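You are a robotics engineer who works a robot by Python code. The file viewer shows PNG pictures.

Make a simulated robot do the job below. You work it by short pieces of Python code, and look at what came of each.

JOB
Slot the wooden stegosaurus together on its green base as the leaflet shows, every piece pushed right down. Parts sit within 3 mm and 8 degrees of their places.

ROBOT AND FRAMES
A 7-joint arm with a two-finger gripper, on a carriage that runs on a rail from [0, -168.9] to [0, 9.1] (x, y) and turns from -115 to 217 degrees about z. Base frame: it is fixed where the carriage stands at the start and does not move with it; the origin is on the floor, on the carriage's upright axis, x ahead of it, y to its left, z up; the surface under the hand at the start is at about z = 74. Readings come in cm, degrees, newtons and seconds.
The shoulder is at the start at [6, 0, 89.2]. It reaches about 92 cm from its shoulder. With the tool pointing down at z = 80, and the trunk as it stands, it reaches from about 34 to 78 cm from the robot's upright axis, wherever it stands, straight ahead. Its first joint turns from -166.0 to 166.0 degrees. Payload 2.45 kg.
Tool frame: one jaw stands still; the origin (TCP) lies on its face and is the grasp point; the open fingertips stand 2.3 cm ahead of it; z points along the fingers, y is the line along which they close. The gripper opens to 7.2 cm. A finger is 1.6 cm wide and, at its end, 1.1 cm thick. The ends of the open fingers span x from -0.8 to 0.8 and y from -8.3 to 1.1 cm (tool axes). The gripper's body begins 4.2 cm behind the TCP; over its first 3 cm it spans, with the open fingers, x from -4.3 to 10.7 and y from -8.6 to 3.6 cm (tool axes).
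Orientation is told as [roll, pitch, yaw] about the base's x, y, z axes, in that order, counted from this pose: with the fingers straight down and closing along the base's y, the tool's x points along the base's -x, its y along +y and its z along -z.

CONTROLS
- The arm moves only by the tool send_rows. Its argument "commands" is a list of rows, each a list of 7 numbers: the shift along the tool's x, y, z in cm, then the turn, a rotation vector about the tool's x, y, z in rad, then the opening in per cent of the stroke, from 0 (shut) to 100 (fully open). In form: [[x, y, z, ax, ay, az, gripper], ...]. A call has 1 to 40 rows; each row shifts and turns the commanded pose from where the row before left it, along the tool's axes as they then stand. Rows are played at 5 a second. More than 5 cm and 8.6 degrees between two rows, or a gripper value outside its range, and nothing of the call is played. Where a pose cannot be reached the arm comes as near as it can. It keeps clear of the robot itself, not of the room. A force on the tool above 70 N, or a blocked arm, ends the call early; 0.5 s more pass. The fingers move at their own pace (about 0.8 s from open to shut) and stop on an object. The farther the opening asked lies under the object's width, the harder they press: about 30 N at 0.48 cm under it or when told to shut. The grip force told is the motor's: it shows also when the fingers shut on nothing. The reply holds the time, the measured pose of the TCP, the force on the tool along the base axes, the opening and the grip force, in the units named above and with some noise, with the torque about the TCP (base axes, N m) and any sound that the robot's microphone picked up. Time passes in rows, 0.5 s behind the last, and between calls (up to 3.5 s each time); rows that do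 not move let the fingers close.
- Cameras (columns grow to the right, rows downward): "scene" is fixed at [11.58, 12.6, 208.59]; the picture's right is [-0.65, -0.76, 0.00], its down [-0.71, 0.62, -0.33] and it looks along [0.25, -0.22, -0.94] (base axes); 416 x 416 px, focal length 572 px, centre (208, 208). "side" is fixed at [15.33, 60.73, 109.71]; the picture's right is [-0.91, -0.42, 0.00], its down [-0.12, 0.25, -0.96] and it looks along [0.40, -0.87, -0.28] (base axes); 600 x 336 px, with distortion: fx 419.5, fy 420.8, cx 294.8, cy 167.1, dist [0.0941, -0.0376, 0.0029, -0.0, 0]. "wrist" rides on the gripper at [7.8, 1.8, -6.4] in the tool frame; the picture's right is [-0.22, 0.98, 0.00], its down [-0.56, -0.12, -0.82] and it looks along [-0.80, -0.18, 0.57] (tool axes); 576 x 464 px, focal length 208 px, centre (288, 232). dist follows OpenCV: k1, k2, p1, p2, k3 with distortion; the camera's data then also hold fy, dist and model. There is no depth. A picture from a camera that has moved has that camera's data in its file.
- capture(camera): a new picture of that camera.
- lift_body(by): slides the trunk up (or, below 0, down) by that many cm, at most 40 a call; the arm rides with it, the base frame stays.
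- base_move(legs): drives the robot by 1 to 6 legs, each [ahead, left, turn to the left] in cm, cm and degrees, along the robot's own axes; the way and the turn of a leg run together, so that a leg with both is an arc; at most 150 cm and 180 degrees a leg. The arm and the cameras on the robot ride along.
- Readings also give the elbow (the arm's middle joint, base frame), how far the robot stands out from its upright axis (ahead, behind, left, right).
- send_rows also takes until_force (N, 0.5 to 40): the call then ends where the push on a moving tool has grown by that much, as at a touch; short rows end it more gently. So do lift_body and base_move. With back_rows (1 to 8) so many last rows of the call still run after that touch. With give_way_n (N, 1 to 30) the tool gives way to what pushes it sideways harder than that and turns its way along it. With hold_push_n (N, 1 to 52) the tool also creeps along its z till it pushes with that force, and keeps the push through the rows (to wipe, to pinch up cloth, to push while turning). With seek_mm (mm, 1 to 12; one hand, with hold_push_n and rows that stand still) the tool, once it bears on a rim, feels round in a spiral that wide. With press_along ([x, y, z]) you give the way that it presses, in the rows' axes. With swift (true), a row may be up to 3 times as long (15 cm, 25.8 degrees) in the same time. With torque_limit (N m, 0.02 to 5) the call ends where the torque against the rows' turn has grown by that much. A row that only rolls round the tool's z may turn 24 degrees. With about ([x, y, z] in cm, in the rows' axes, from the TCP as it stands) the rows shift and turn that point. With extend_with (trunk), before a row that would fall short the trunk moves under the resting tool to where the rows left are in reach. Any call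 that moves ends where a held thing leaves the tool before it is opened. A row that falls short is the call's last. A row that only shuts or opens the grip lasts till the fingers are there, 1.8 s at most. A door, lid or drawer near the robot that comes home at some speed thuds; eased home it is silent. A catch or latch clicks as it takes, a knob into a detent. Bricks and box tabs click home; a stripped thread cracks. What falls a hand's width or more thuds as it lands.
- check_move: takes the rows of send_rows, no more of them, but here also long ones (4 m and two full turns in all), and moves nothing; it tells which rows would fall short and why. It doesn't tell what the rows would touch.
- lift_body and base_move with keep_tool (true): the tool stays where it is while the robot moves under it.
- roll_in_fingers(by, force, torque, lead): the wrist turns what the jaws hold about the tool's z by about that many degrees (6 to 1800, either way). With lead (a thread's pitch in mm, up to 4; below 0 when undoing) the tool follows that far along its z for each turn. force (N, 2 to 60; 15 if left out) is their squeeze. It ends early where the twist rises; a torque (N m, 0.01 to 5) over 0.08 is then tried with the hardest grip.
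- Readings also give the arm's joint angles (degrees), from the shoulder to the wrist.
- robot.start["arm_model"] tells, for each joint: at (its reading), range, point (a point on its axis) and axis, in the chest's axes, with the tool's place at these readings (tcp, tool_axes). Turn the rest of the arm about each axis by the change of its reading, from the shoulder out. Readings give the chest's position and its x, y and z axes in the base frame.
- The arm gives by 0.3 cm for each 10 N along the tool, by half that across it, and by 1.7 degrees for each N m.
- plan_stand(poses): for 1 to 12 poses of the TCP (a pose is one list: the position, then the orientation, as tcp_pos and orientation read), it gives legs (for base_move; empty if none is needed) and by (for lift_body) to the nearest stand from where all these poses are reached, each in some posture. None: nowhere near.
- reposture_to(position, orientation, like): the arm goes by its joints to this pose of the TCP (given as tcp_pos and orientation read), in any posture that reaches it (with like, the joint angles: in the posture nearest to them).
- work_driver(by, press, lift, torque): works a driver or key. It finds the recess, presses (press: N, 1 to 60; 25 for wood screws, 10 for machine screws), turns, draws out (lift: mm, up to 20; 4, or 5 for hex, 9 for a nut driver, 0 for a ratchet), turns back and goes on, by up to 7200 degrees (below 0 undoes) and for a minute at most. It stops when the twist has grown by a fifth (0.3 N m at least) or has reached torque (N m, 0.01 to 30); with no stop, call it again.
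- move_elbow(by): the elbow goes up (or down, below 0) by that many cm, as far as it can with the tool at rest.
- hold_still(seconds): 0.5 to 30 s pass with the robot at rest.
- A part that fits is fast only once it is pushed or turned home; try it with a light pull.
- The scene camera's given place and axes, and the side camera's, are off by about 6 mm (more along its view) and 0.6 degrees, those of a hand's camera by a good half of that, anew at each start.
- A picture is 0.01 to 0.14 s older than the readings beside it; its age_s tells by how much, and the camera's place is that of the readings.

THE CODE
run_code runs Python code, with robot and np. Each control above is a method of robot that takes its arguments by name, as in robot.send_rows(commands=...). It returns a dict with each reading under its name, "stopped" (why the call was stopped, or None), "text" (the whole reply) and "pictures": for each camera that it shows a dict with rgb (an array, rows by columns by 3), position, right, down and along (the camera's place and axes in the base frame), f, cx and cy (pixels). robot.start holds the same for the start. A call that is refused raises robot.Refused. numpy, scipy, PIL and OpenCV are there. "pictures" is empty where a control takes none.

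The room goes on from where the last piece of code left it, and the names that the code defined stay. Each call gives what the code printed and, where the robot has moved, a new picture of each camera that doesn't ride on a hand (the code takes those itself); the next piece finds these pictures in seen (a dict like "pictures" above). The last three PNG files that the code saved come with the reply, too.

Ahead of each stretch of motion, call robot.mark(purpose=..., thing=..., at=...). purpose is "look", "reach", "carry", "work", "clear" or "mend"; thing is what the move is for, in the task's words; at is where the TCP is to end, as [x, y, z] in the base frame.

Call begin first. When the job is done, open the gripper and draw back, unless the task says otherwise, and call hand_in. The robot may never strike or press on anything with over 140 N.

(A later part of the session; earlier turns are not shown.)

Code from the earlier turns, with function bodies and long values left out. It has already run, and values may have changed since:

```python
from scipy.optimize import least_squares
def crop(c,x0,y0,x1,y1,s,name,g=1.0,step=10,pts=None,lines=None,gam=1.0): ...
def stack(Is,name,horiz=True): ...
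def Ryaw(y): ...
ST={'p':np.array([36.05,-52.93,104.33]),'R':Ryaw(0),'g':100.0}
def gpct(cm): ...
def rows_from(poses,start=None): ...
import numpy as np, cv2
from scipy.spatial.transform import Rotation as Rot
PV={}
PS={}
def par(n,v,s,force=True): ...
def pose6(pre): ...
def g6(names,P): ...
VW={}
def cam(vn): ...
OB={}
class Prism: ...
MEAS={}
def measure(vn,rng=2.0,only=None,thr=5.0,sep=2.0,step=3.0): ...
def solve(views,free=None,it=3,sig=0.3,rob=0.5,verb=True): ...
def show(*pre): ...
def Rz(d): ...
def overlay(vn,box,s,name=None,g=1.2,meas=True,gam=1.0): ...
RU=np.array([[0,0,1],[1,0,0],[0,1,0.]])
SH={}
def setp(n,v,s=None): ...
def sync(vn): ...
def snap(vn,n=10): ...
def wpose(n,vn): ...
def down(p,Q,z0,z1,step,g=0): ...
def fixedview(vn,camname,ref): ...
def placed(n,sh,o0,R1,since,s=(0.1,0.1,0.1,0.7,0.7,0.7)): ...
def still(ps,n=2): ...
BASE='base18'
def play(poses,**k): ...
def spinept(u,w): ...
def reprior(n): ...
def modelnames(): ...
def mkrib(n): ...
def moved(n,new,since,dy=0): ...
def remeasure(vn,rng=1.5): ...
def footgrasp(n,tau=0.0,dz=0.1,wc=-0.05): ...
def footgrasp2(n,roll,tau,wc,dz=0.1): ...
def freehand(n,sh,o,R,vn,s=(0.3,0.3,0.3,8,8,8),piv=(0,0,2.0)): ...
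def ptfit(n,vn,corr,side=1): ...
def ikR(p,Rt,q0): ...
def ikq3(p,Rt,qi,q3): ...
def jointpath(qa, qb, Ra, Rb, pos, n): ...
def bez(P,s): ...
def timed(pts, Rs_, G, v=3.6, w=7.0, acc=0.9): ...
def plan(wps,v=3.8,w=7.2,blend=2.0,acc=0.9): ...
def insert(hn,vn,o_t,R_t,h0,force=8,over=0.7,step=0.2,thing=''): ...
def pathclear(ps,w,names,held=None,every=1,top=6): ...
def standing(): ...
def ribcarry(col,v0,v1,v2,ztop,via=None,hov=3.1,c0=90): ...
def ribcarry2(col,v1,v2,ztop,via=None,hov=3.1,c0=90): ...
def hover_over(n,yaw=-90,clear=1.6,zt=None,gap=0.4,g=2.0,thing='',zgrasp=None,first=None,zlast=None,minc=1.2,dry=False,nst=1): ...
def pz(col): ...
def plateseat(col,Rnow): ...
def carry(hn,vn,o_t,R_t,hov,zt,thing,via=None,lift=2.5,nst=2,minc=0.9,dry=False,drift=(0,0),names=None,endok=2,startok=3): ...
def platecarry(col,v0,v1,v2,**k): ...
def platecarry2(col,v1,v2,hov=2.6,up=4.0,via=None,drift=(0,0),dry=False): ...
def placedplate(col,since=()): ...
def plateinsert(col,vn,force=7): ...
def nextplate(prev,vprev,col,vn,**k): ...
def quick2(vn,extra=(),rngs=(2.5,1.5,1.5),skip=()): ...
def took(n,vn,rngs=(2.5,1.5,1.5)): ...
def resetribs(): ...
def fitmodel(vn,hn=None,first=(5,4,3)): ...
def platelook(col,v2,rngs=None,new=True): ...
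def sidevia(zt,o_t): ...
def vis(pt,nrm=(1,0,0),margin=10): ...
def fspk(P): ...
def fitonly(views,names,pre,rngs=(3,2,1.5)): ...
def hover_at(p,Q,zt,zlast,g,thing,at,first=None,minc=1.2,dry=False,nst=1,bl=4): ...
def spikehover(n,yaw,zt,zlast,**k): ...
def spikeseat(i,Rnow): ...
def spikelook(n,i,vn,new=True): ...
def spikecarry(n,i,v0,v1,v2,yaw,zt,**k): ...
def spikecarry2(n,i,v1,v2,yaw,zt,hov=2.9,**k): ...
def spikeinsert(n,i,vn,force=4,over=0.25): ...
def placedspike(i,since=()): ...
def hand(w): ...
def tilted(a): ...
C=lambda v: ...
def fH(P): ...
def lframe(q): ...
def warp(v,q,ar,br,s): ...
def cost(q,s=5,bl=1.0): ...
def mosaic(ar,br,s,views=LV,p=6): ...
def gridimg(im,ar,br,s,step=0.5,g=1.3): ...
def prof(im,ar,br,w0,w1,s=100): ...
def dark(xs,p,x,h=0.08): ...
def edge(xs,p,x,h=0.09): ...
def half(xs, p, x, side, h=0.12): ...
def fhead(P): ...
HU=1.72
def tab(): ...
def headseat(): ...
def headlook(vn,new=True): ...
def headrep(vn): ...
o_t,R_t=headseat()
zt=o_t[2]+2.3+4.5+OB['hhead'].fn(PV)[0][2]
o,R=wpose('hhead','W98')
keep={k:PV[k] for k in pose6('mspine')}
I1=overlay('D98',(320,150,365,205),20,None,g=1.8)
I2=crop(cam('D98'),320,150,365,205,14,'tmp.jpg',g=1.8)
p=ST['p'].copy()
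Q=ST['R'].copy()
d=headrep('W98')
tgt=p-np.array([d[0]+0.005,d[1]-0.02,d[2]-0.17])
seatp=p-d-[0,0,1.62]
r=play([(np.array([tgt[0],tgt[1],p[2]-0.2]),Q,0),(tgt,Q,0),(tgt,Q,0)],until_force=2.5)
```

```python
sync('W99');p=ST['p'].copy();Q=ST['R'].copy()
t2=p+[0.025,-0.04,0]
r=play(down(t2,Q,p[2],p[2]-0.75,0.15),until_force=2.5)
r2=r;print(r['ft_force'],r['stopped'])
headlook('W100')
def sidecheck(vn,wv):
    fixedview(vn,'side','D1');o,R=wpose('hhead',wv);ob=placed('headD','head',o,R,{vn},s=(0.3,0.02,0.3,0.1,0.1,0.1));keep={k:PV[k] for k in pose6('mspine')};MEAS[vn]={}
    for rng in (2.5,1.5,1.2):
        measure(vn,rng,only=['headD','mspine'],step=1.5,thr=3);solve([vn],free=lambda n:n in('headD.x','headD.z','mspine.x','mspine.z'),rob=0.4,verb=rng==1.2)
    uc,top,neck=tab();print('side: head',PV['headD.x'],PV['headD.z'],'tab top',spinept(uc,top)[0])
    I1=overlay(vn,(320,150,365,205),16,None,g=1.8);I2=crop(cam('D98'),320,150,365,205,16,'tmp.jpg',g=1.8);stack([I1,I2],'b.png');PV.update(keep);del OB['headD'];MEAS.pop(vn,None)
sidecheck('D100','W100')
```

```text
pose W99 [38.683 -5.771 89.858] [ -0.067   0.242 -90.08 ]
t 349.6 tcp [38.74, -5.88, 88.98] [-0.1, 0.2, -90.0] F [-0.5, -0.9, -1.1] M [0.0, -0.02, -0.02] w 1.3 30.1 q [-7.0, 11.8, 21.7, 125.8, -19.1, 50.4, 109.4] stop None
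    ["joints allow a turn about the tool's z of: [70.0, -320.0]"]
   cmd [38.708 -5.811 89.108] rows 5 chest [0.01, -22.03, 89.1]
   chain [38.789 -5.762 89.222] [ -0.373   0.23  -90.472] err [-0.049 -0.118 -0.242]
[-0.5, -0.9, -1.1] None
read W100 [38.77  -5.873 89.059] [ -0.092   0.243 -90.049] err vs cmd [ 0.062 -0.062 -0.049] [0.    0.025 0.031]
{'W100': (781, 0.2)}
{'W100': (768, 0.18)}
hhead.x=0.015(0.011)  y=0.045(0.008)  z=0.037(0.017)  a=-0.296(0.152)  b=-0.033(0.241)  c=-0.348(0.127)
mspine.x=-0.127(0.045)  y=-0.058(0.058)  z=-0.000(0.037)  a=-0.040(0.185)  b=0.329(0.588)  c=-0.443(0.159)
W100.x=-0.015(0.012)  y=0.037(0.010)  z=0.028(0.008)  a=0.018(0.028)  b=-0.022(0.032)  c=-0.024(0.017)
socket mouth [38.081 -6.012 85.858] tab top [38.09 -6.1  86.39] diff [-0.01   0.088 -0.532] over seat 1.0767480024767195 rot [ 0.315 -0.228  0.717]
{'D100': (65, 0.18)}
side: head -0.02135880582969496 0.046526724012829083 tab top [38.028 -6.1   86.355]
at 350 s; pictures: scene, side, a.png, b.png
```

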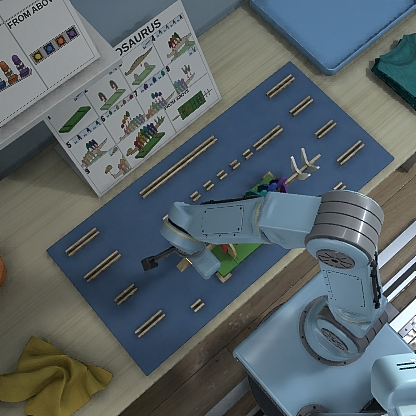

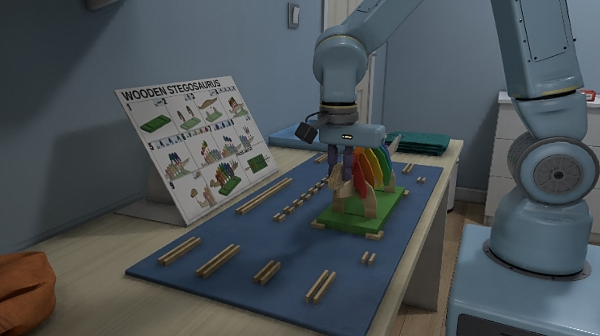

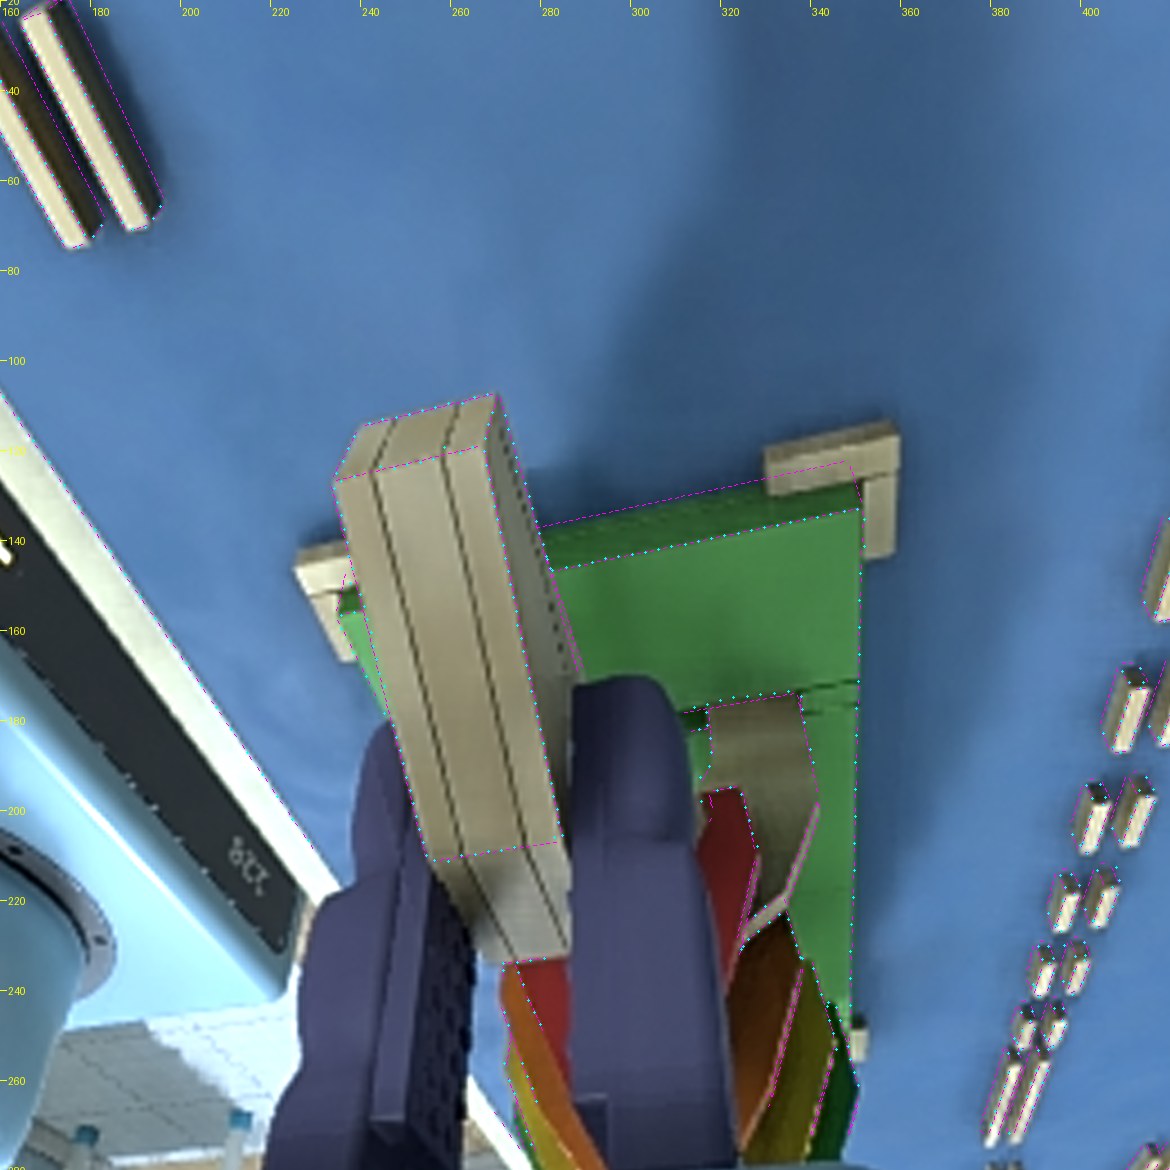

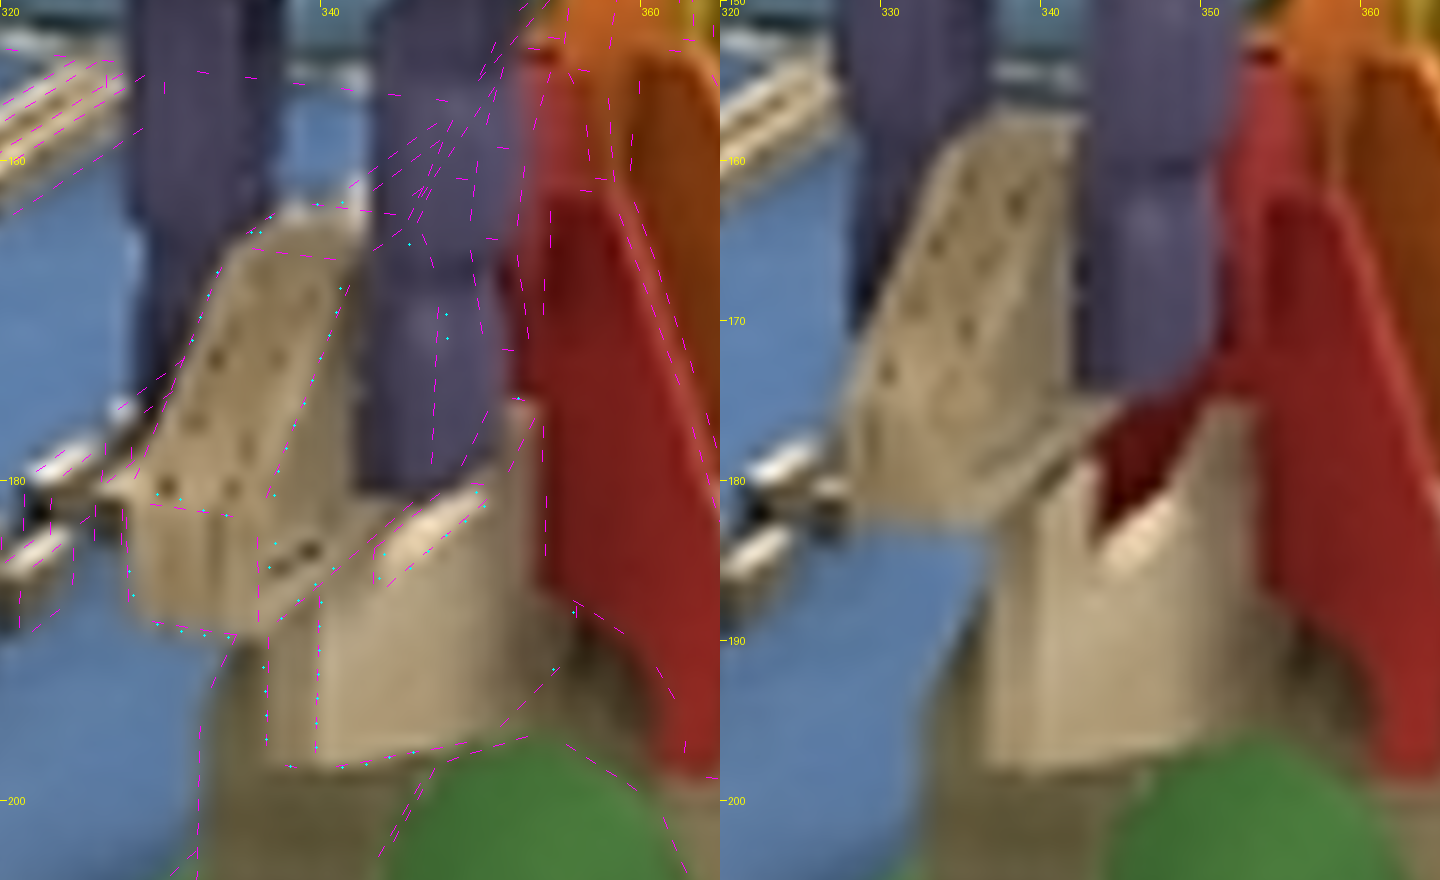

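```python
sync('W100');p=ST['p'].copy();Q=ST['R'].copy()
r=play(down(p,Q,p[2],p[2]-1.1-0.25,0.17),until_force=3.5)
print(r['ft_force'],r['stopped'])
headlook('W101');sidecheck('D101','W101')
```

```text
pose W100 [38.755 -5.835 89.087] [ -0.07    0.261 -90.073]
t 351.7 tcp [38.7, -5.86, 87.83] [-0.1, 0.1, -90.0] F [0.0, 0.2, 2.7] M [-0.04, 0.04, 0.01] w 1.3 30.1 q [-7.6, 13.1, 21.3, 126.9, -19.3, 47.7, 111.1] stop None
    ["joints allow a turn about the tool's z of: [70.0, -320.0]"]
   cmd [38.755 -5.835 87.737] rows 8 chest [0.01, -22.02, 89.1]
   chain [38.782 -5.763 87.872] [ -0.373   0.23  -90.472] err [-0.082 -0.097 -0.042]
[0.0, 0.2, 2.7] None
read W101 [38.732 -5.827 87.841] [ -0.061   0.196 -90.02 ] err vs cmd [-0.023  0.009  0.103] [-0.065 -0.009  0.054]
{'W101': (760, 0.24)}
{'W101': (770, 0.2)}
hhead.x=0.012(0.011)  y=0.042(0.009)  z=0.041(0.017)  a=-0.209(0.158)  b=-0.060(0.243)  c=-0.342(0.127)
mspine.x=-0.157(0.045)  y=-0.152(0.060)  z=0.071(0.036)  a=-0.035(0.190)  b=0.645(0.611)  c=-0.632(0.283)
W101.x=-0.037(0.011)  y=0.019(0.009)  z=-0.053(0.007)  a=0.030(0.027)  b=0.030(0.032)  c=-0.033(0.017)
socket mouth [38.012 -5.991 84.556] tab top [38.143 -6.195 86.462] diff [-0.131  0.204 -1.907] over seat -0.2964240868512462 rot [ 0.255 -0.12   0.921]
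{'D101': (44, 0.37)}
side: head -0.012045563627305059 0.0422762035759338 tab top [38.153 -6.195 86.389]
at 352 s; pictures: scene, side, a.png, b.png
```

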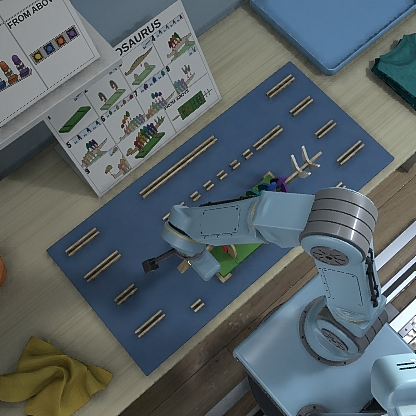

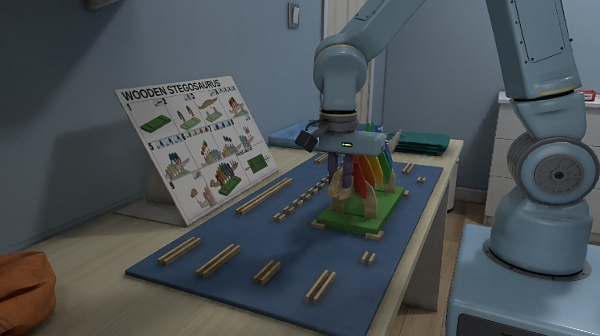

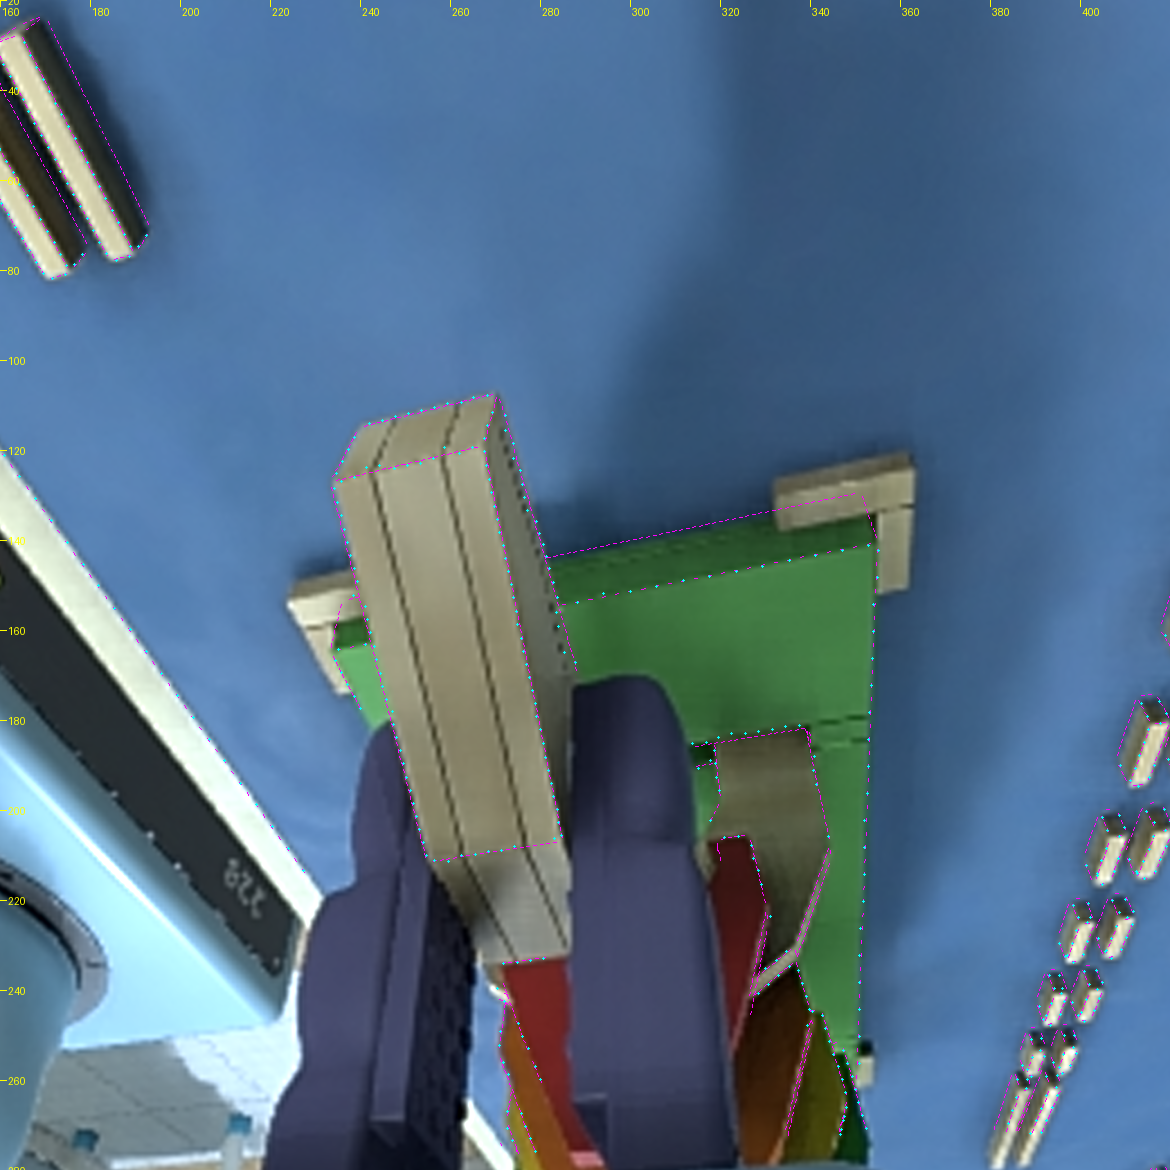

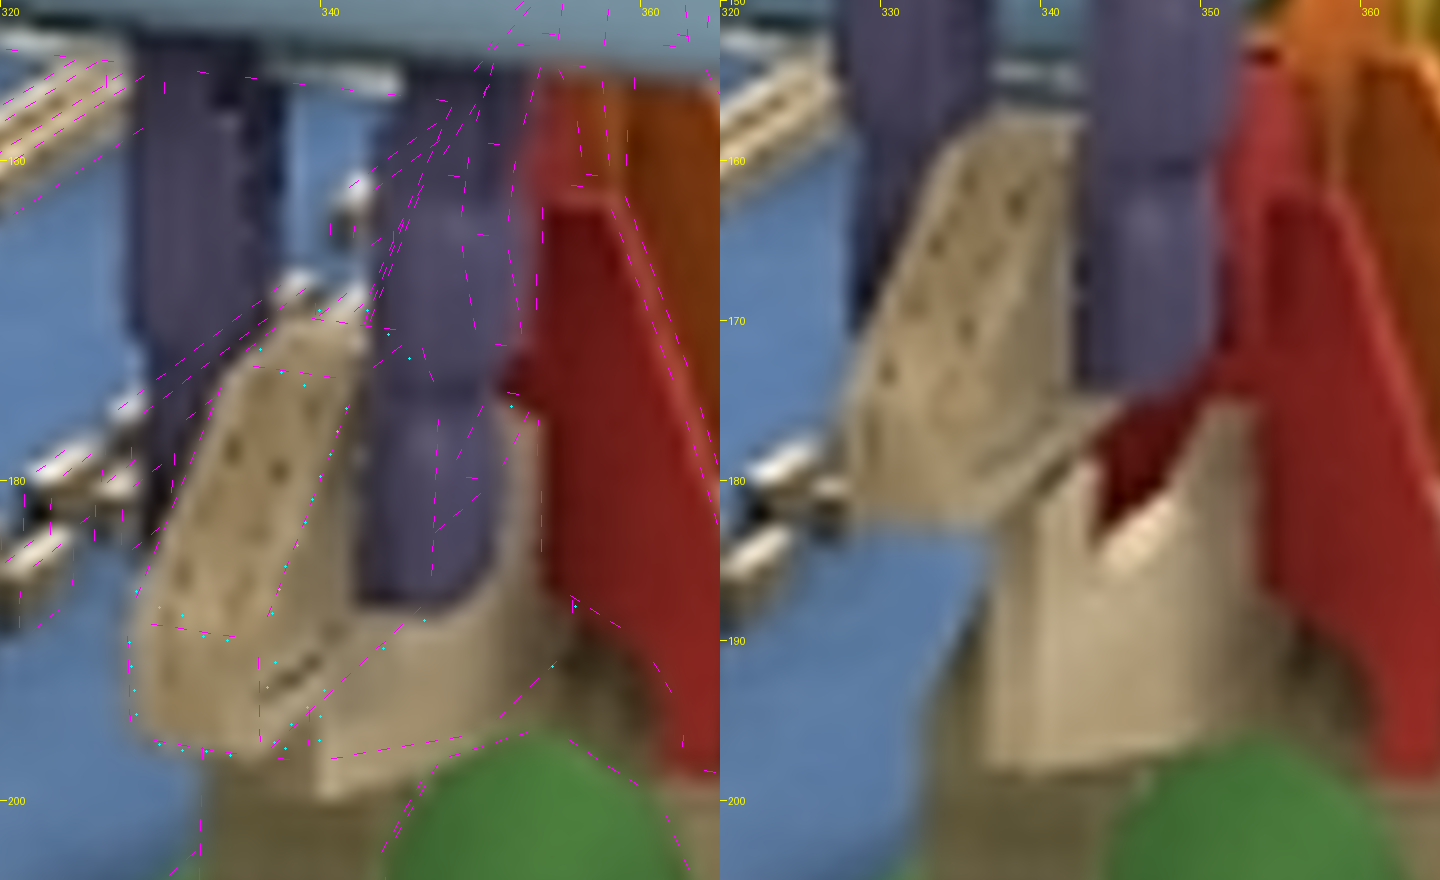

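```python
sync('W101');p=ST['p'].copy();Q=ST['R'];ty=Q[:,1]*[1,1,0];G=gpct(2.4);end=np.array([43.5,8.0,97.5])
ST0=dict(ST);ST['g']=G
ps=[(p,Q,G)]+plan([(p+ty*0.4+[0,0,0.2],Q,G,0.25),(np.array([*(p+ty*0.4)[:2],96.0]),Q,G,2.8),(end,Ryaw(-90),100)],v=3.2);ST.update(ST0)
for k,v in zip('xyzabc',(-0.09,0.04,-0.03,0,-0.1,-0.25)): setp('mspine.'+k,v)
def placedhead():
    n='mhead'
    for k,ss in zip('xyzabc',(0.06,0.08,0.15,2.0,2.0,2.0)): par(n+'.'+k,0,ss)
    names=pose6(n)
    def f(P):
        o,R,_,_=OB['mspine'].fn(P);uc,top,neck=TAB;piv=o+R[:,0]*uc+R[:,1]*neck;t,A=g6(names,P);Q=A@R
        return piv+t-Q[:,0]*HU-Q[:,1]*P['hd.b0'],Q,fhead(P),P['head.t']
    ob=Prism(n,f);ob.sh='head';ob.gone=set(VW);return ob
TAB=tab();placedhead();print(OB['mhead'].fn(PV)[:2])
c=robot.check_move(commands=rows_from(ps))['text'];print(c)
out=pathclear(ps[2:],2.4,modelnames()+('mhead',))
if c=='every row is in reach':
    robot.mark(purpose='clear',thing='head',at=list(map(float,end)));r=play(still(ps,1))
    snap('W102');fixedview('D102','side','D1');fixedview('S102','scene','S1')
    crop(cam('W102'),0,0,576,464,2,'a.png',g=1.3,step=40)
    stack([crop(cam('D102'),300,110,430,245,6,'tmp.jpg',g=1.8),crop(cam('S102'),165,135,335,290,5.2,'tmp.jpg',g=1.5)],'b.png')
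```

```text
pose W101 [38.694 -5.808 87.788] [ -0.091   0.226 -90.053]
(array([38.031, -7.724, 84.625]), array([[ 0.004, -0.002,  1.   ],
       [ 1.   ,  0.   , -0.004],
       [ 0.   ,  1.   ,  0.002]]))
every row is in reach
closest 11 [(('fix', 'mhead'), (0.13, 1)), (('fix', 'mspine'), (0.57, 1)), (('mov', 'mhead'), (0.61, 1)), (('mov', 'mspine'), (1.26, 1)), (('body', 'mPred'), (4.61, 1)), (('body', 'mhead'), (4.77, 1))]
t 355.1 tcp [43.51, 8.05, 97.38] [0.0, -0.2, -90.3] F [0.4, -0.1, -0.6] M [0.03, -0.01, -0.02] w 6.96 0.0 q [-18.8, 21.3, 26.8, 96.0, -32.2, 77.0, 117.1] stop None
    ["joints allow a turn about the tool's z of: [60.0, -310.0]"]
   cmd [43.5  8.  97.5] rows 14 chest [0.02, -22.03, 89.09]
   chain [43.736  8.009 97.562] [ -0.282   0.004 -90.418] err [-0.226  0.041 -0.182]
read W102 [43.537  8.08  97.427] [ -0.016  -0.158 -90.346] err vs cmd [ 0.037  0.08  -0.073] [-0.158  0.016 -0.346]
at 355 s; pictures: scene, side, a.png, b.png
```

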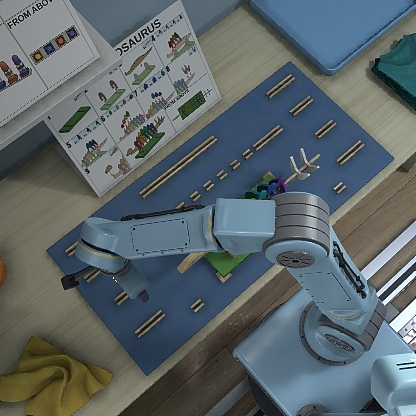

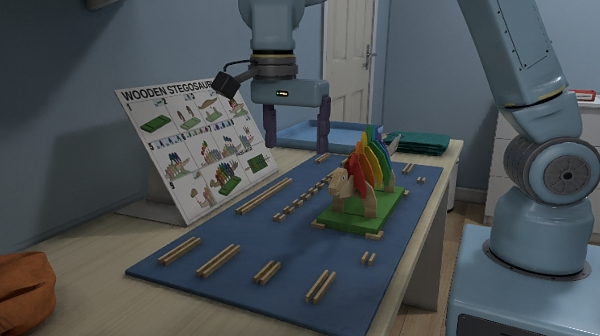

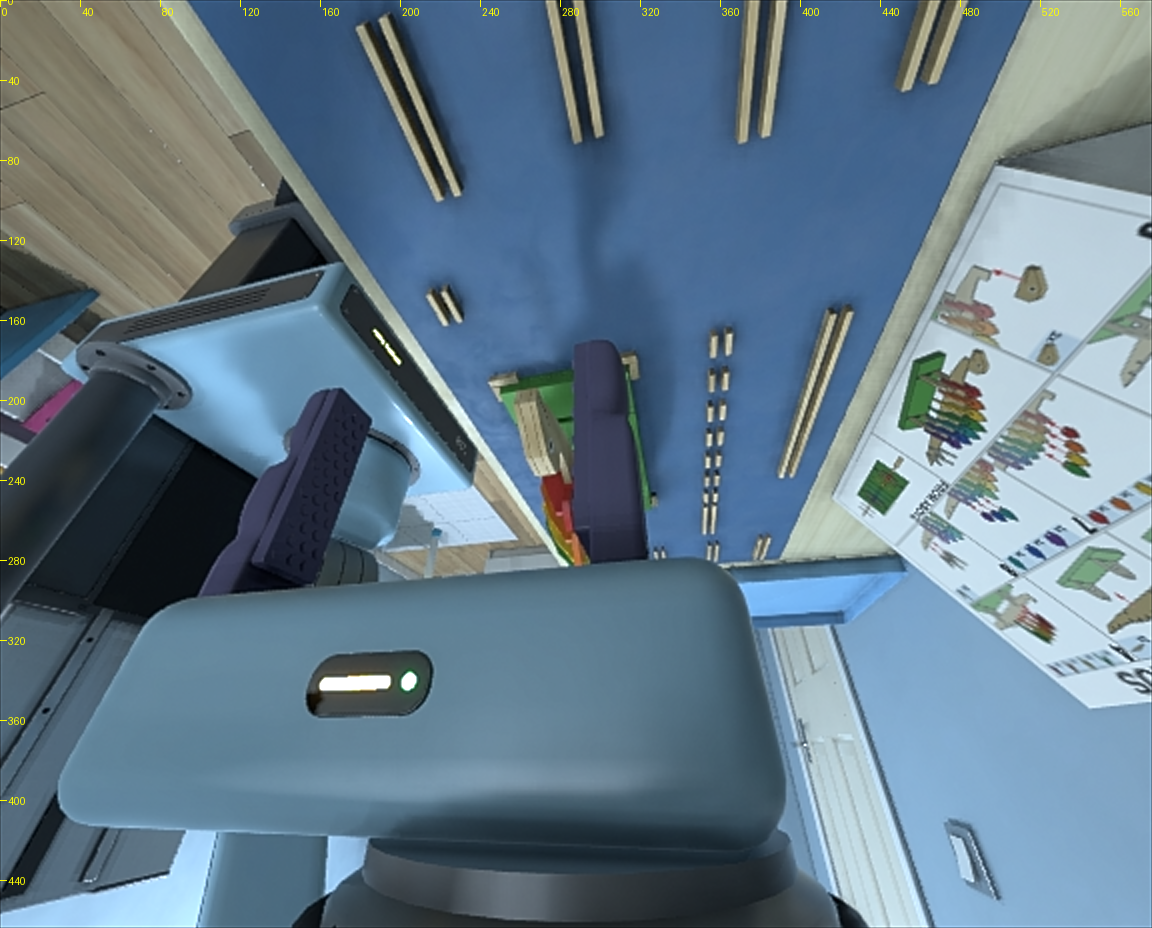

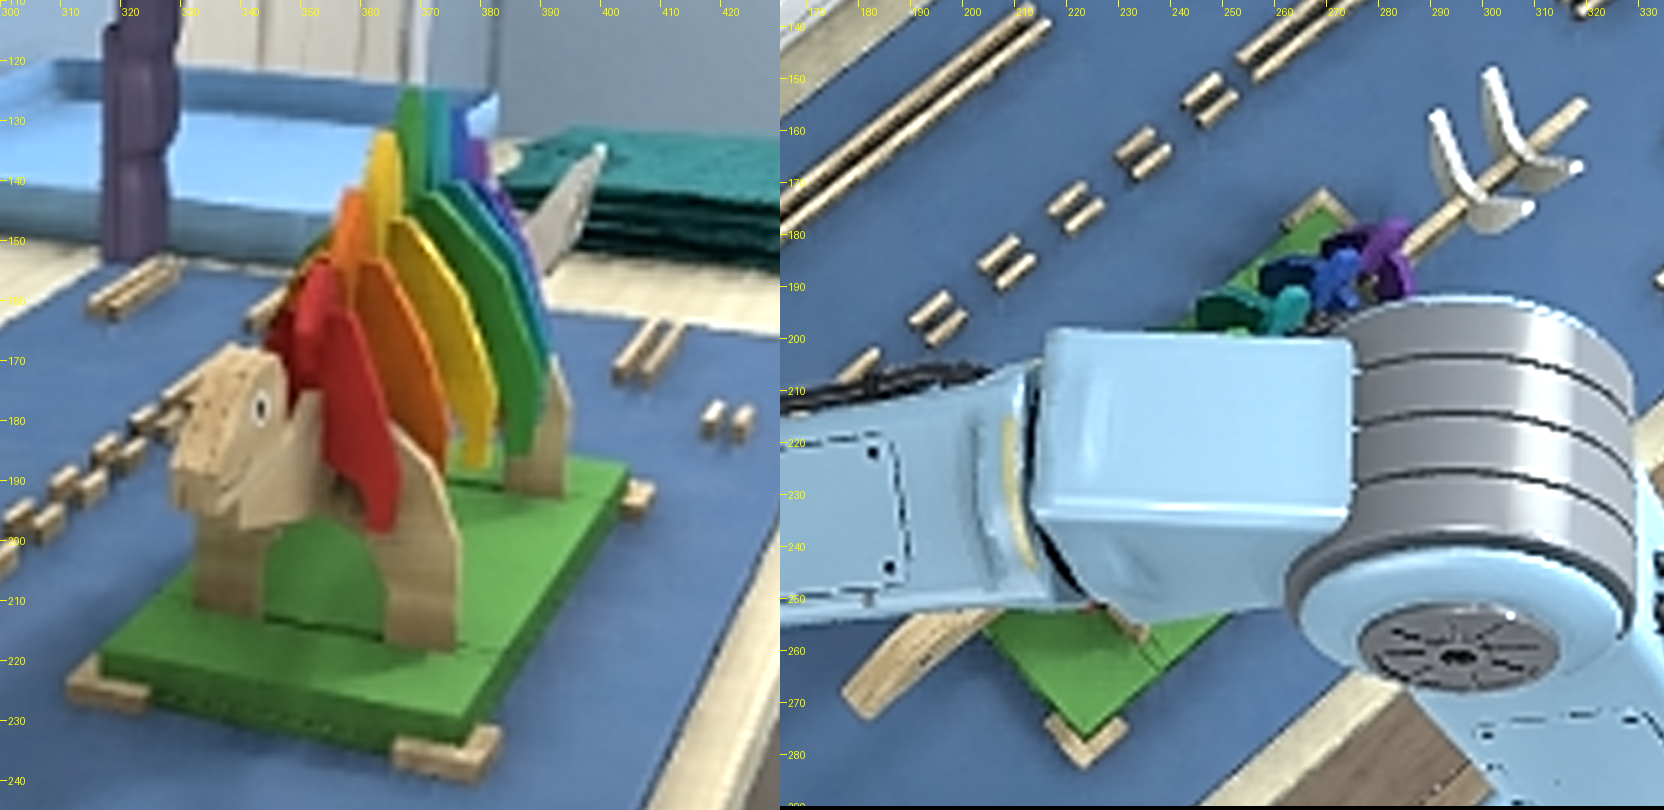

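```python
resetribs()
for n in ('mK7','mK8','mhead'):
    for k in pose6(n): PV[k]=0.0
MN=modelnames()+('mhead',);FV=['W102','D102','S102']
for k in PV:
    n=k.split('.')[0]
    if n.startswith(('mR','mP','mK','mhead')) and k[-1] in 'xyz': PS[k]=0.06 if k[-1]!='z' else 0.2
for k in pose6('mspine'): PS[k]=max(PS[k],0.25 if k[-1] in 'xyz' else 0.8)
quick2('W102',(),(2.5,1.5),skip=MN)
def armmask(vn):
    # drop samples hidden by the arm in the view from above
    if vn!='S102': return
    poly=np.array([(160,206),(213,202),(214,196),(272,197),(290,190),(330,195),(335,270),(262,256),(232,257),(222,252),(160,258)],np.float32)
    for n in list(MEAS[vn]):
        M=MEAS[vn][n];keep=np.array([cv2.pointPolygonTest(poly,(float(u),float(v)),True)<-1.5 for u,v in M['q']])
        if not keep.any(): MEAS[vn].pop(n);continue
        for k in M:
            if isinstance(M[k],np.ndarray) and len(M[k])==len(keep): M[k]=M[k][keep]
print({k:(type(v).__name__,getattr(v,'shape',None)) for k,v in MEAS['W102']['mat'].items()})
for fr,rngs in ((('mspine','mlegL','mlegR',BASE),(2.5,2)),(MN,(2,1.5,1.2))):
    for rng in rngs:
        for v in FV: MEAS[v]={};measure(v,rng,only=list(MN),step=2.0,thr=3.5);armmask(v)
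        solve(FV,free=lambda n:n.split('.')[0] in fr,rob=0.4,verb=rng==rngs[-1])
for n in MN: show(n)
stack([overlay('D102',(310,115,420,240),7,None,g=1.8),stack([overlay('S102',(240,140,330,205),7,None,g=1.5),overlay('W102',(240,180,330,290),4,None,g=1.3)],None,False)],'a.png')
```

```text
{'W102': (593, 0.12)}
{'i': ('ndarray', (102,)), 'j': ('ndarray', (102,)), 't': ('ndarray', (102,)), 'q': ('ndarray', (102, 2)), 'n': ('ndarray', (102, 2)), 'w': ('ndarray', (102,))}
{'W102': (111, 0.28), 'D102': (226, 0.31), 'S102': (168, 0.28)}
{'W102': (122, 0.14), 'D102': (228, 0.2), 'S102': (180, 0.14)}
mspine.x=-0.088(0.037)  y=0.107(0.044)  z=-0.021(0.064)  a=-0.102(0.254)  b=0.057(0.494)  c=0.099(0.110)
mlegL.x=-0.047(0.076)  y=-0.017(0.097)  z=0.006(0.092)  a=0.047(0.693)  b=-0.107(0.682)  c=0.010(0.695)
mlegR.x=-0.008(0.095)  y=-0.002(0.100)  z=0.000(0.100)  a=0.003(0.700)  b=-0.013(0.698)  c=0.005(0.700)
base18.x=38.004(0.039)  y=-22.835(0.032)  c=0.090(0.193)
mRgreen.x=0.010(0.053)  y=0.002(0.059)  z=-0.007(0.133)  a=0.036(1.177)  b=-0.120(1.018)  c=-0.094(1.476)
mRyellow.x=-0.004(0.050)  y=0.001(0.060)  z=-0.012(0.133)  a=-0.127(1.179)  b=-0.096(0.922)  c=-0.030(1.483)
mRorange.x=0.012(0.046)  y=0.001(0.059)  z=-0.114(0.099)  a=0.016(1.165)  b=0.114(0.817)  c=0.132(1.446)
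mRred.x=0.021(0.044)  y=0.008(0.057)  z=-0.054(0.078)  a=-0.243(1.078)  b=0.258(0.919)  c=-0.136(1.457)
mRteal.x=-0.004(0.056)  y=0.000(0.055)  z=-0.084(0.156)  a=0.035(1.007)  b=-0.052(0.994)  c=0.098(1.313)
mRblue.x=-0.002(0.054)  y=0.003(0.054)  z=-0.028(0.164)  a=0.056(0.965)  b=0.368(0.964)  c=0.011(1.335)
mRpurple.x=-0.000(0.053)  y=-0.004(0.055)  z=0.013(0.172)  a=-0.130(1.045)  b=0.078(1.026)  c=-0.169(1.374)
mPred.x=0.007(0.056)  y=0.002(0.059)  z=0.020(0.137)  a=0.048(1.955)  b=0.046(1.933)  c=-0.159(1.933)
mPorange.x=-0.001(0.056)  y=-0.000(0.060)  z=-0.010(0.131)  a=-0.014(1.972)  b=-0.021(1.769)  c=0.053(1.945)
mPyellow.x=0.002(0.057)  y=0.002(0.060)  z=-0.095(0.146)  a=-0.164(1.971)  b=0.027(1.708)  c=-0.050(1.962)
mPgreen.x=0.001(0.059)  y=0.000(0.060)  z=0.017(0.143)  a=0.021(1.972)  b=0.099(1.786)  c=-0.022(1.997)
mPteal.x=-0.001(0.058)  y=-0.003(0.058)  z=-0.065(0.160)  a=0.135(1.786)  b=-0.086(1.717)  c=0.019(1.970)
mPblue.x=0.005(0.058)  y=-0.004(0.058)  z=0.015(0.170)  a=0.175(1.802)  b=0.254(1.793)  c=-0.020(1.948)
mPpurple.x=0.001(0.057)  y=-0.000(0.060)  z=0.003(0.197)  a=-0.002(1.995)  b=0.050(1.903)  c=0.018(1.936)
mK7.x=-0.004(0.053)  y=-0.002(0.052)  z=-0.004(0.143)  a=-0.061(1.281)  b=0.063(1.116)  c=-0.056(1.693)
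mK8.x=-0.002(0.054)  y=-0.000(0.053)  z=0.063(0.136)  a=0.240(1.339)  b=-0.117(1.127)  c=-0.331(1.775)
mhead.x=-0.019(0.040)  y=-0.005(0.046)  z=0.236(0.069)  a=-1.669(0.657)  b=-0.079(0.743)  c=0.012(0.399)
at 355 s; pictures: a.png
```

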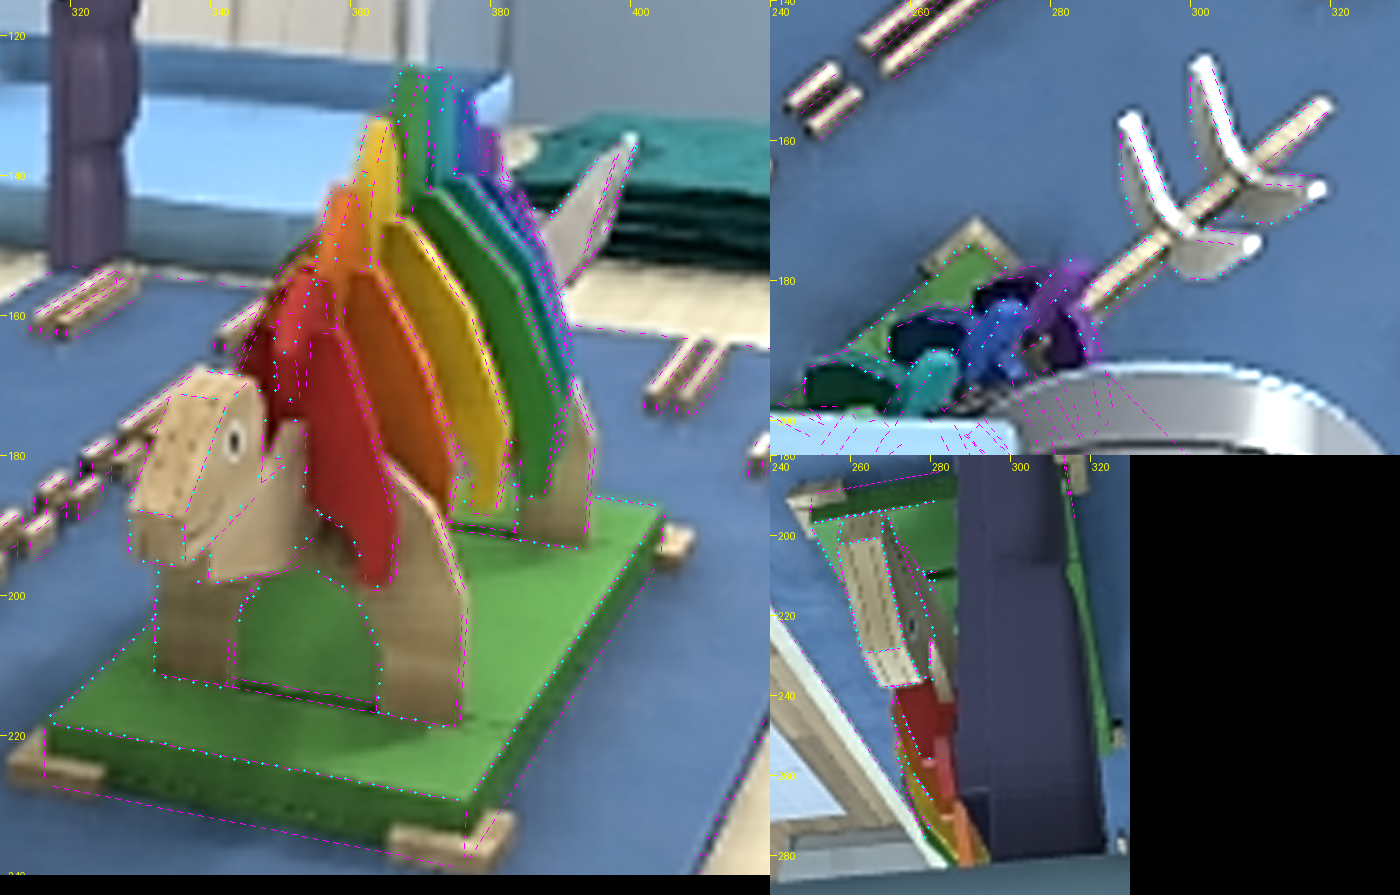

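```python
from scipy.ndimage import map_coordinates
def ortho(q,U,W,N):
    s,az,e,X0,Y0=q;az=np.radians(az);e=np.radians(e)
    return np.stack([X0+s*(-U*np.cos(az)+N*np.sin(az)),Y0+s*(W*np.cos(e)-(U*np.sin(az)+N*np.cos(az))*np.sin(e))],-1)
def silpts(T,a,b,s,P0,P1,out,n=14,h=0.16):
    # half-brightness boundary, scanned from the page side
    g=T.mean(2);d=(P1-P0)/np.linalg.norm(P1-P0);nn=np.array([-d[1],d[0]]);nn*=np.sign(nn@out);ts=np.linspace(h,-h,65);pr=0
    for f in np.linspace(0,1,n):
        X=P0+(P1-P0)*f+ts[:,None]*nn;pr=pr+map_coordinates(g,[(b[1]-X[:,1])*s-.5,(X[:,0]-a[0])*s-.5],order=1)/n
    bg=pr[:6].mean();th=(bg+pr.min())/2;i=np.argmax(pr<th);return ts[i-1]+(ts[i]-ts[i-1])*(pr[i-1]-th)/(pr[i-1]-pr[i]),nn
a,b=(-9,6),(1.2,9.6);sl=SH['spine'](PV)[0];print([(round(float(u),2),round(float(w),2)) for u,w in sl if w<1.8])
zb=OB[BASE].fn(PV);print(zb[0],zb[3]);wt=76.52-81.63
tt=0.286;th_=0.728;ur=16.895-HU;H0=3.105-0.13
def segs(dz,wt):
    return dict(
     neckbot=((17.4,1.563,tt),(12.6,0.244,tt),(0,-1)),necktop=((14.0,3.09,-tt),(11.9,3.07,-tt),(0,1)),neckfront=((17.79,1.9,-tt),(17.79,2.4,-tt),(-1,0)),
     headbot=((ur+3.9,3.105+dz,th_),(ur+5.4,3.105+dz,th_),(0,-1)),headtop=((ur+1.1,H0+3.493+dz,-th_),(ur+2.6,H0+3.493+dz,-th_),(0,1)),
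     headbrow=((ur+3.3,H0+3.217+dz,-th_),(ur+5.5,H0+1.753+dz,-th_),(-1,1)),headrear=((ur,H0+1.0+dz,th_),(ur,H0+2.2+dz,th_),(1,0)),
     basebot=((12,wt-1.8,6),(-12,wt-1.8,6),(0,-1)),basebot2=((13,wt-1.8,5),(13,wt-1.8,-5),(0,-1)),basetop=((12.8,wt,-6),(9.6,wt,-6),(0,1)),basetop2=((-13,wt,5.5),(-13,wt,0),(0,1)),
     baseL=((13,wt-0.4,-6),(13,wt-1.4,-6),(-1,0)),baseR=((-13,wt-0.4,6),(-13,wt-1.4,6),(1,0)))
for views in (['W64'],['W84'],['W72'],['W65'],['W85']):
    T=mosaic(a,b,100,views);q=np.array([0.351,28,21.3,-1.66,5.33]);dz=0.1;w_=wt;bias=0.0
    # start: neck's lower front corner
    q[3:]+=np.array([-7.08,4.73])-ortho(q,17.79,1.67,tt)
    for it in range(4):
        obs={}
        for k,(A,B,o_) in segs(dz,w_).items():
            P0,P1=ortho(q,*A),ortho(q,*B);ij=((b[1]-P0[1])*100,(P0[0]-a[0])*100),((b[1]-P1[1])*100,(P1[0]-a[0])*100)
            if min(T[int(i)-20:int(i)+20,int(j)-20:int(j)+20].min() for i,j in ij)<1: continue
            t_,nn=silpts(T,a,b,100,P0,P1,np.array(o_,float));obs[k]=((P0+P1)/2+t_*nn,nn)
        def f(x):
            S=segs(x[5],x[6]);return np.r_[[((ortho(x[:5],*S[k][0])+ortho(x[:5],*S[k][1]))/2-m)@nn+x[7] for k,(m,nn) in obs.items()],(x[0]-0.351)*2,(x[1]-28)*0.01,(x[2]-21.5)*0.01,(x[6]-wt)*0.05]
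        s_=least_squares(f,np.r_[q,dz,w_,bias],loss='soft_l1',f_scale=0.01);q,dz,w_,bias=s_.x[:5],*s_.x[5:]
    print(views,np.round(q,3),'head underside over neck top %.2f'%dz,'bias %.3f'%bias,len(obs),dict(zip(obs,np.round(s_.fun[:len(obs)],3).tolist())))
```

```text
[(17.79, 1.68), (-18.37, 1.74), (-19.04, 1.74), (-20.05, 0.66), (-11.89, 0.0), (-8.45, 0.0), (-8.34, 0.12), (-8.34, 0.92), (-7.67, 0.92), (-7.67, 0.12), (-7.56, 0.0), (7.57, 0.0), (7.68, 0.12), (7.68, 0.92), (8.35, 0.92), (8.35, 0.12), (8.45, 0.0), (11.71, 0.0)]
[ 38.004 -22.835  75.572] 1.889941732120524
['W64'] [ 0.353 28.044 21.701 -1.646  5.29 ] head underside over neck top 0.17 bias 0.025 10 {'neckbot': -0.004, 'necktop': -0.003, 'neckfront': 0.009, 'headbot': -0.013, 'headtop': -0.011, 'headbrow': -0.001, 'headrear': 0.021, 'basebot2': 0.003, 'basetop': 0.002, 'baseL': 0.001}
['W84'] [ 0.353 27.951 21.715 -1.621  5.292] head underside over neck top 0.17 bias 0.026 10 {'neckbot': -0.004, 'necktop': -0.003, 'neckfront': 0.008, 'headbot': -0.013, 'headtop': -0.011, 'headbrow': -0.0, 'headrear': 0.02, 'basebot2': 0.003, 'basetop': 0.002, 'baseL': 0.001}
['W72'] [ 0.35  28.113 22.008 -1.643  5.31 ] head underside over neck top 0.26 bias 0.025 13 {'neckbot': -0.007, 'necktop': -0.006, 'neckfront': 0.001, 'headbot': -0.022, 'headtop': -0.009, 'headbrow': -0.004, 'headrear': 0.011, 'basebot': 0.007, 'basebot2': -0.001, 'basetop': 0.019, 'basetop2': -0.005, 'baseL': 0.022, 'baseR': 0.003}
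['W65'] [ 0.353 28.128 21.904 -1.62   5.28 ] head underside over neck top 0.20 bias 0.019 9 {'neckbot': -0.001, 'neckfront': 0.009, 'headbot': -0.018, 'headtop': -0.01, 'headbrow': -0.002, 'headrear': 0.012, 'basebot2': 0.002, 'basetop': 0.001, 'baseL': 0.001}
['W85'] [ 0.35  27.851 21.739 -1.674  5.279] head underside over neck top 0.12 bias 0.022 8 {'neckbot': -0.009, 'necktop': -0.008, 'neckfront': 0.006, 'headbot': 0.0, 'headrear': 0.006, 'basebot2': 0.001, 'basetop': 0.0, 'baseL': 0.001}
at 355 s; pictures: none, as the robot has not moved
```

```python
ob_,Rb,_,hb=OB[BASE].fn(PV);cb=PV[BASE+'.c'];B=Rz(cb)
cur={n:OB[n].fn(PV) for n in MN if n!=BASE}
P0=dict(PV)
for n in MN:
    if n!=BASE:
        for k in pose6(n): P0[k]=0.0
P0['mhead.z']=0.18;P0['mspine.z']=-0.03
os_,Rs_,_,_=OB['mspine'].fn(P0)
for n,(o,R,L,t) in cur.items():
    if n.startswith('mleg'):
        d=B.T@(o-ob_);print(n,'x,y in base %.2f %.2f (place 0, +-%.2f)'%(d[0],d[1],PV['base.s']/2),'z %.2f'%o[2]);continue
    o0,R0,L0,_=OB[n].fn(P0);m=np.r_[np.mean(np.asarray(L[0],float),0),0]
    loc=Rs_.T@(o0+R0@m-os_);nom=np.r_[ob_[:2],os_[2]]+B@RU@loc;Rn=B@RU@Rs_.T@R0
    print('%-9s off %.1f mm'%(n,10*np.linalg.norm(o+R@m-nom)),np.round(10*(o+R@m-nom),1),'turn %.1f deg'%np.degrees(Rot.from_matrix(R@Rn.T).magnitude()))
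print(ST['r']['gripper_width'],ST['r']['ft_force'])
```

```text
mspine    off 0.3 mm [-0.3  0.1  0.1] turn 0.1 deg
mlegL x,y in base 0.07 7.89 (place 0, +-7.97) z 75.22
mlegR x,y in base 0.07 -8.11 (place 0, +-7.97) z 75.21
mRgreen   off 0.2 mm [-0.2  0.1  0. ] turn 0.1 deg
mRyellow  off 0.3 mm [-0.3  0.1 -0.1] turn 0.2 deg
mRorange  off 1.2 mm [-0.2  0.1 -1.2] turn 0.2 deg
mRred     off 0.7 mm [-0.1  0.1 -0.6] turn 0.5 deg
mRteal    off 0.8 mm [-0.3  0.1 -0.7] turn 0.1 deg
mRblue    off 0.3 mm [-0.3  0.1 -0.1] turn 0.4 deg
mRpurple  off 0.5 mm [-0.3  0.   0.4] turn 0.3 deg
mPred     off 0.6 mm [ 0.1  0.3 -0.4] turn 0.5 deg
mPorange  off 1.3 mm [-0.1  0.1 -1.3] turn 0.3 deg
mPyellow  off 1.1 mm [-0.3  0.3 -1. ] turn 0.4 deg
mPgreen   off 0.3 mm [-0.2  0.2  0.2] turn 0.1 deg
mPteal    off 1.4 mm [-0.3  0.1 -1.3] turn 0.2 deg
mPblue    off 0.1 mm [-0.   0.1  0.1] turn 0.7 deg
mPpurple  off 0.5 mm [-0.2  0.1  0.4] turn 0.3 deg
mK7       off 0.4 mm [-0.3  0.1  0.3] turn 0.2 deg
mK8       off 1.1 mm [-0.3  0.   1. ] turn 0.4 deg
mhead     off 0.8 mm [-0.5  0.6  0.1] turn 1.8 deg
6.96 [0.4, -0.1, -0.6]
at 355 s; pictures: none, as the robot has not moved
```

Request:
hand_in()

```text
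Handed in.
```

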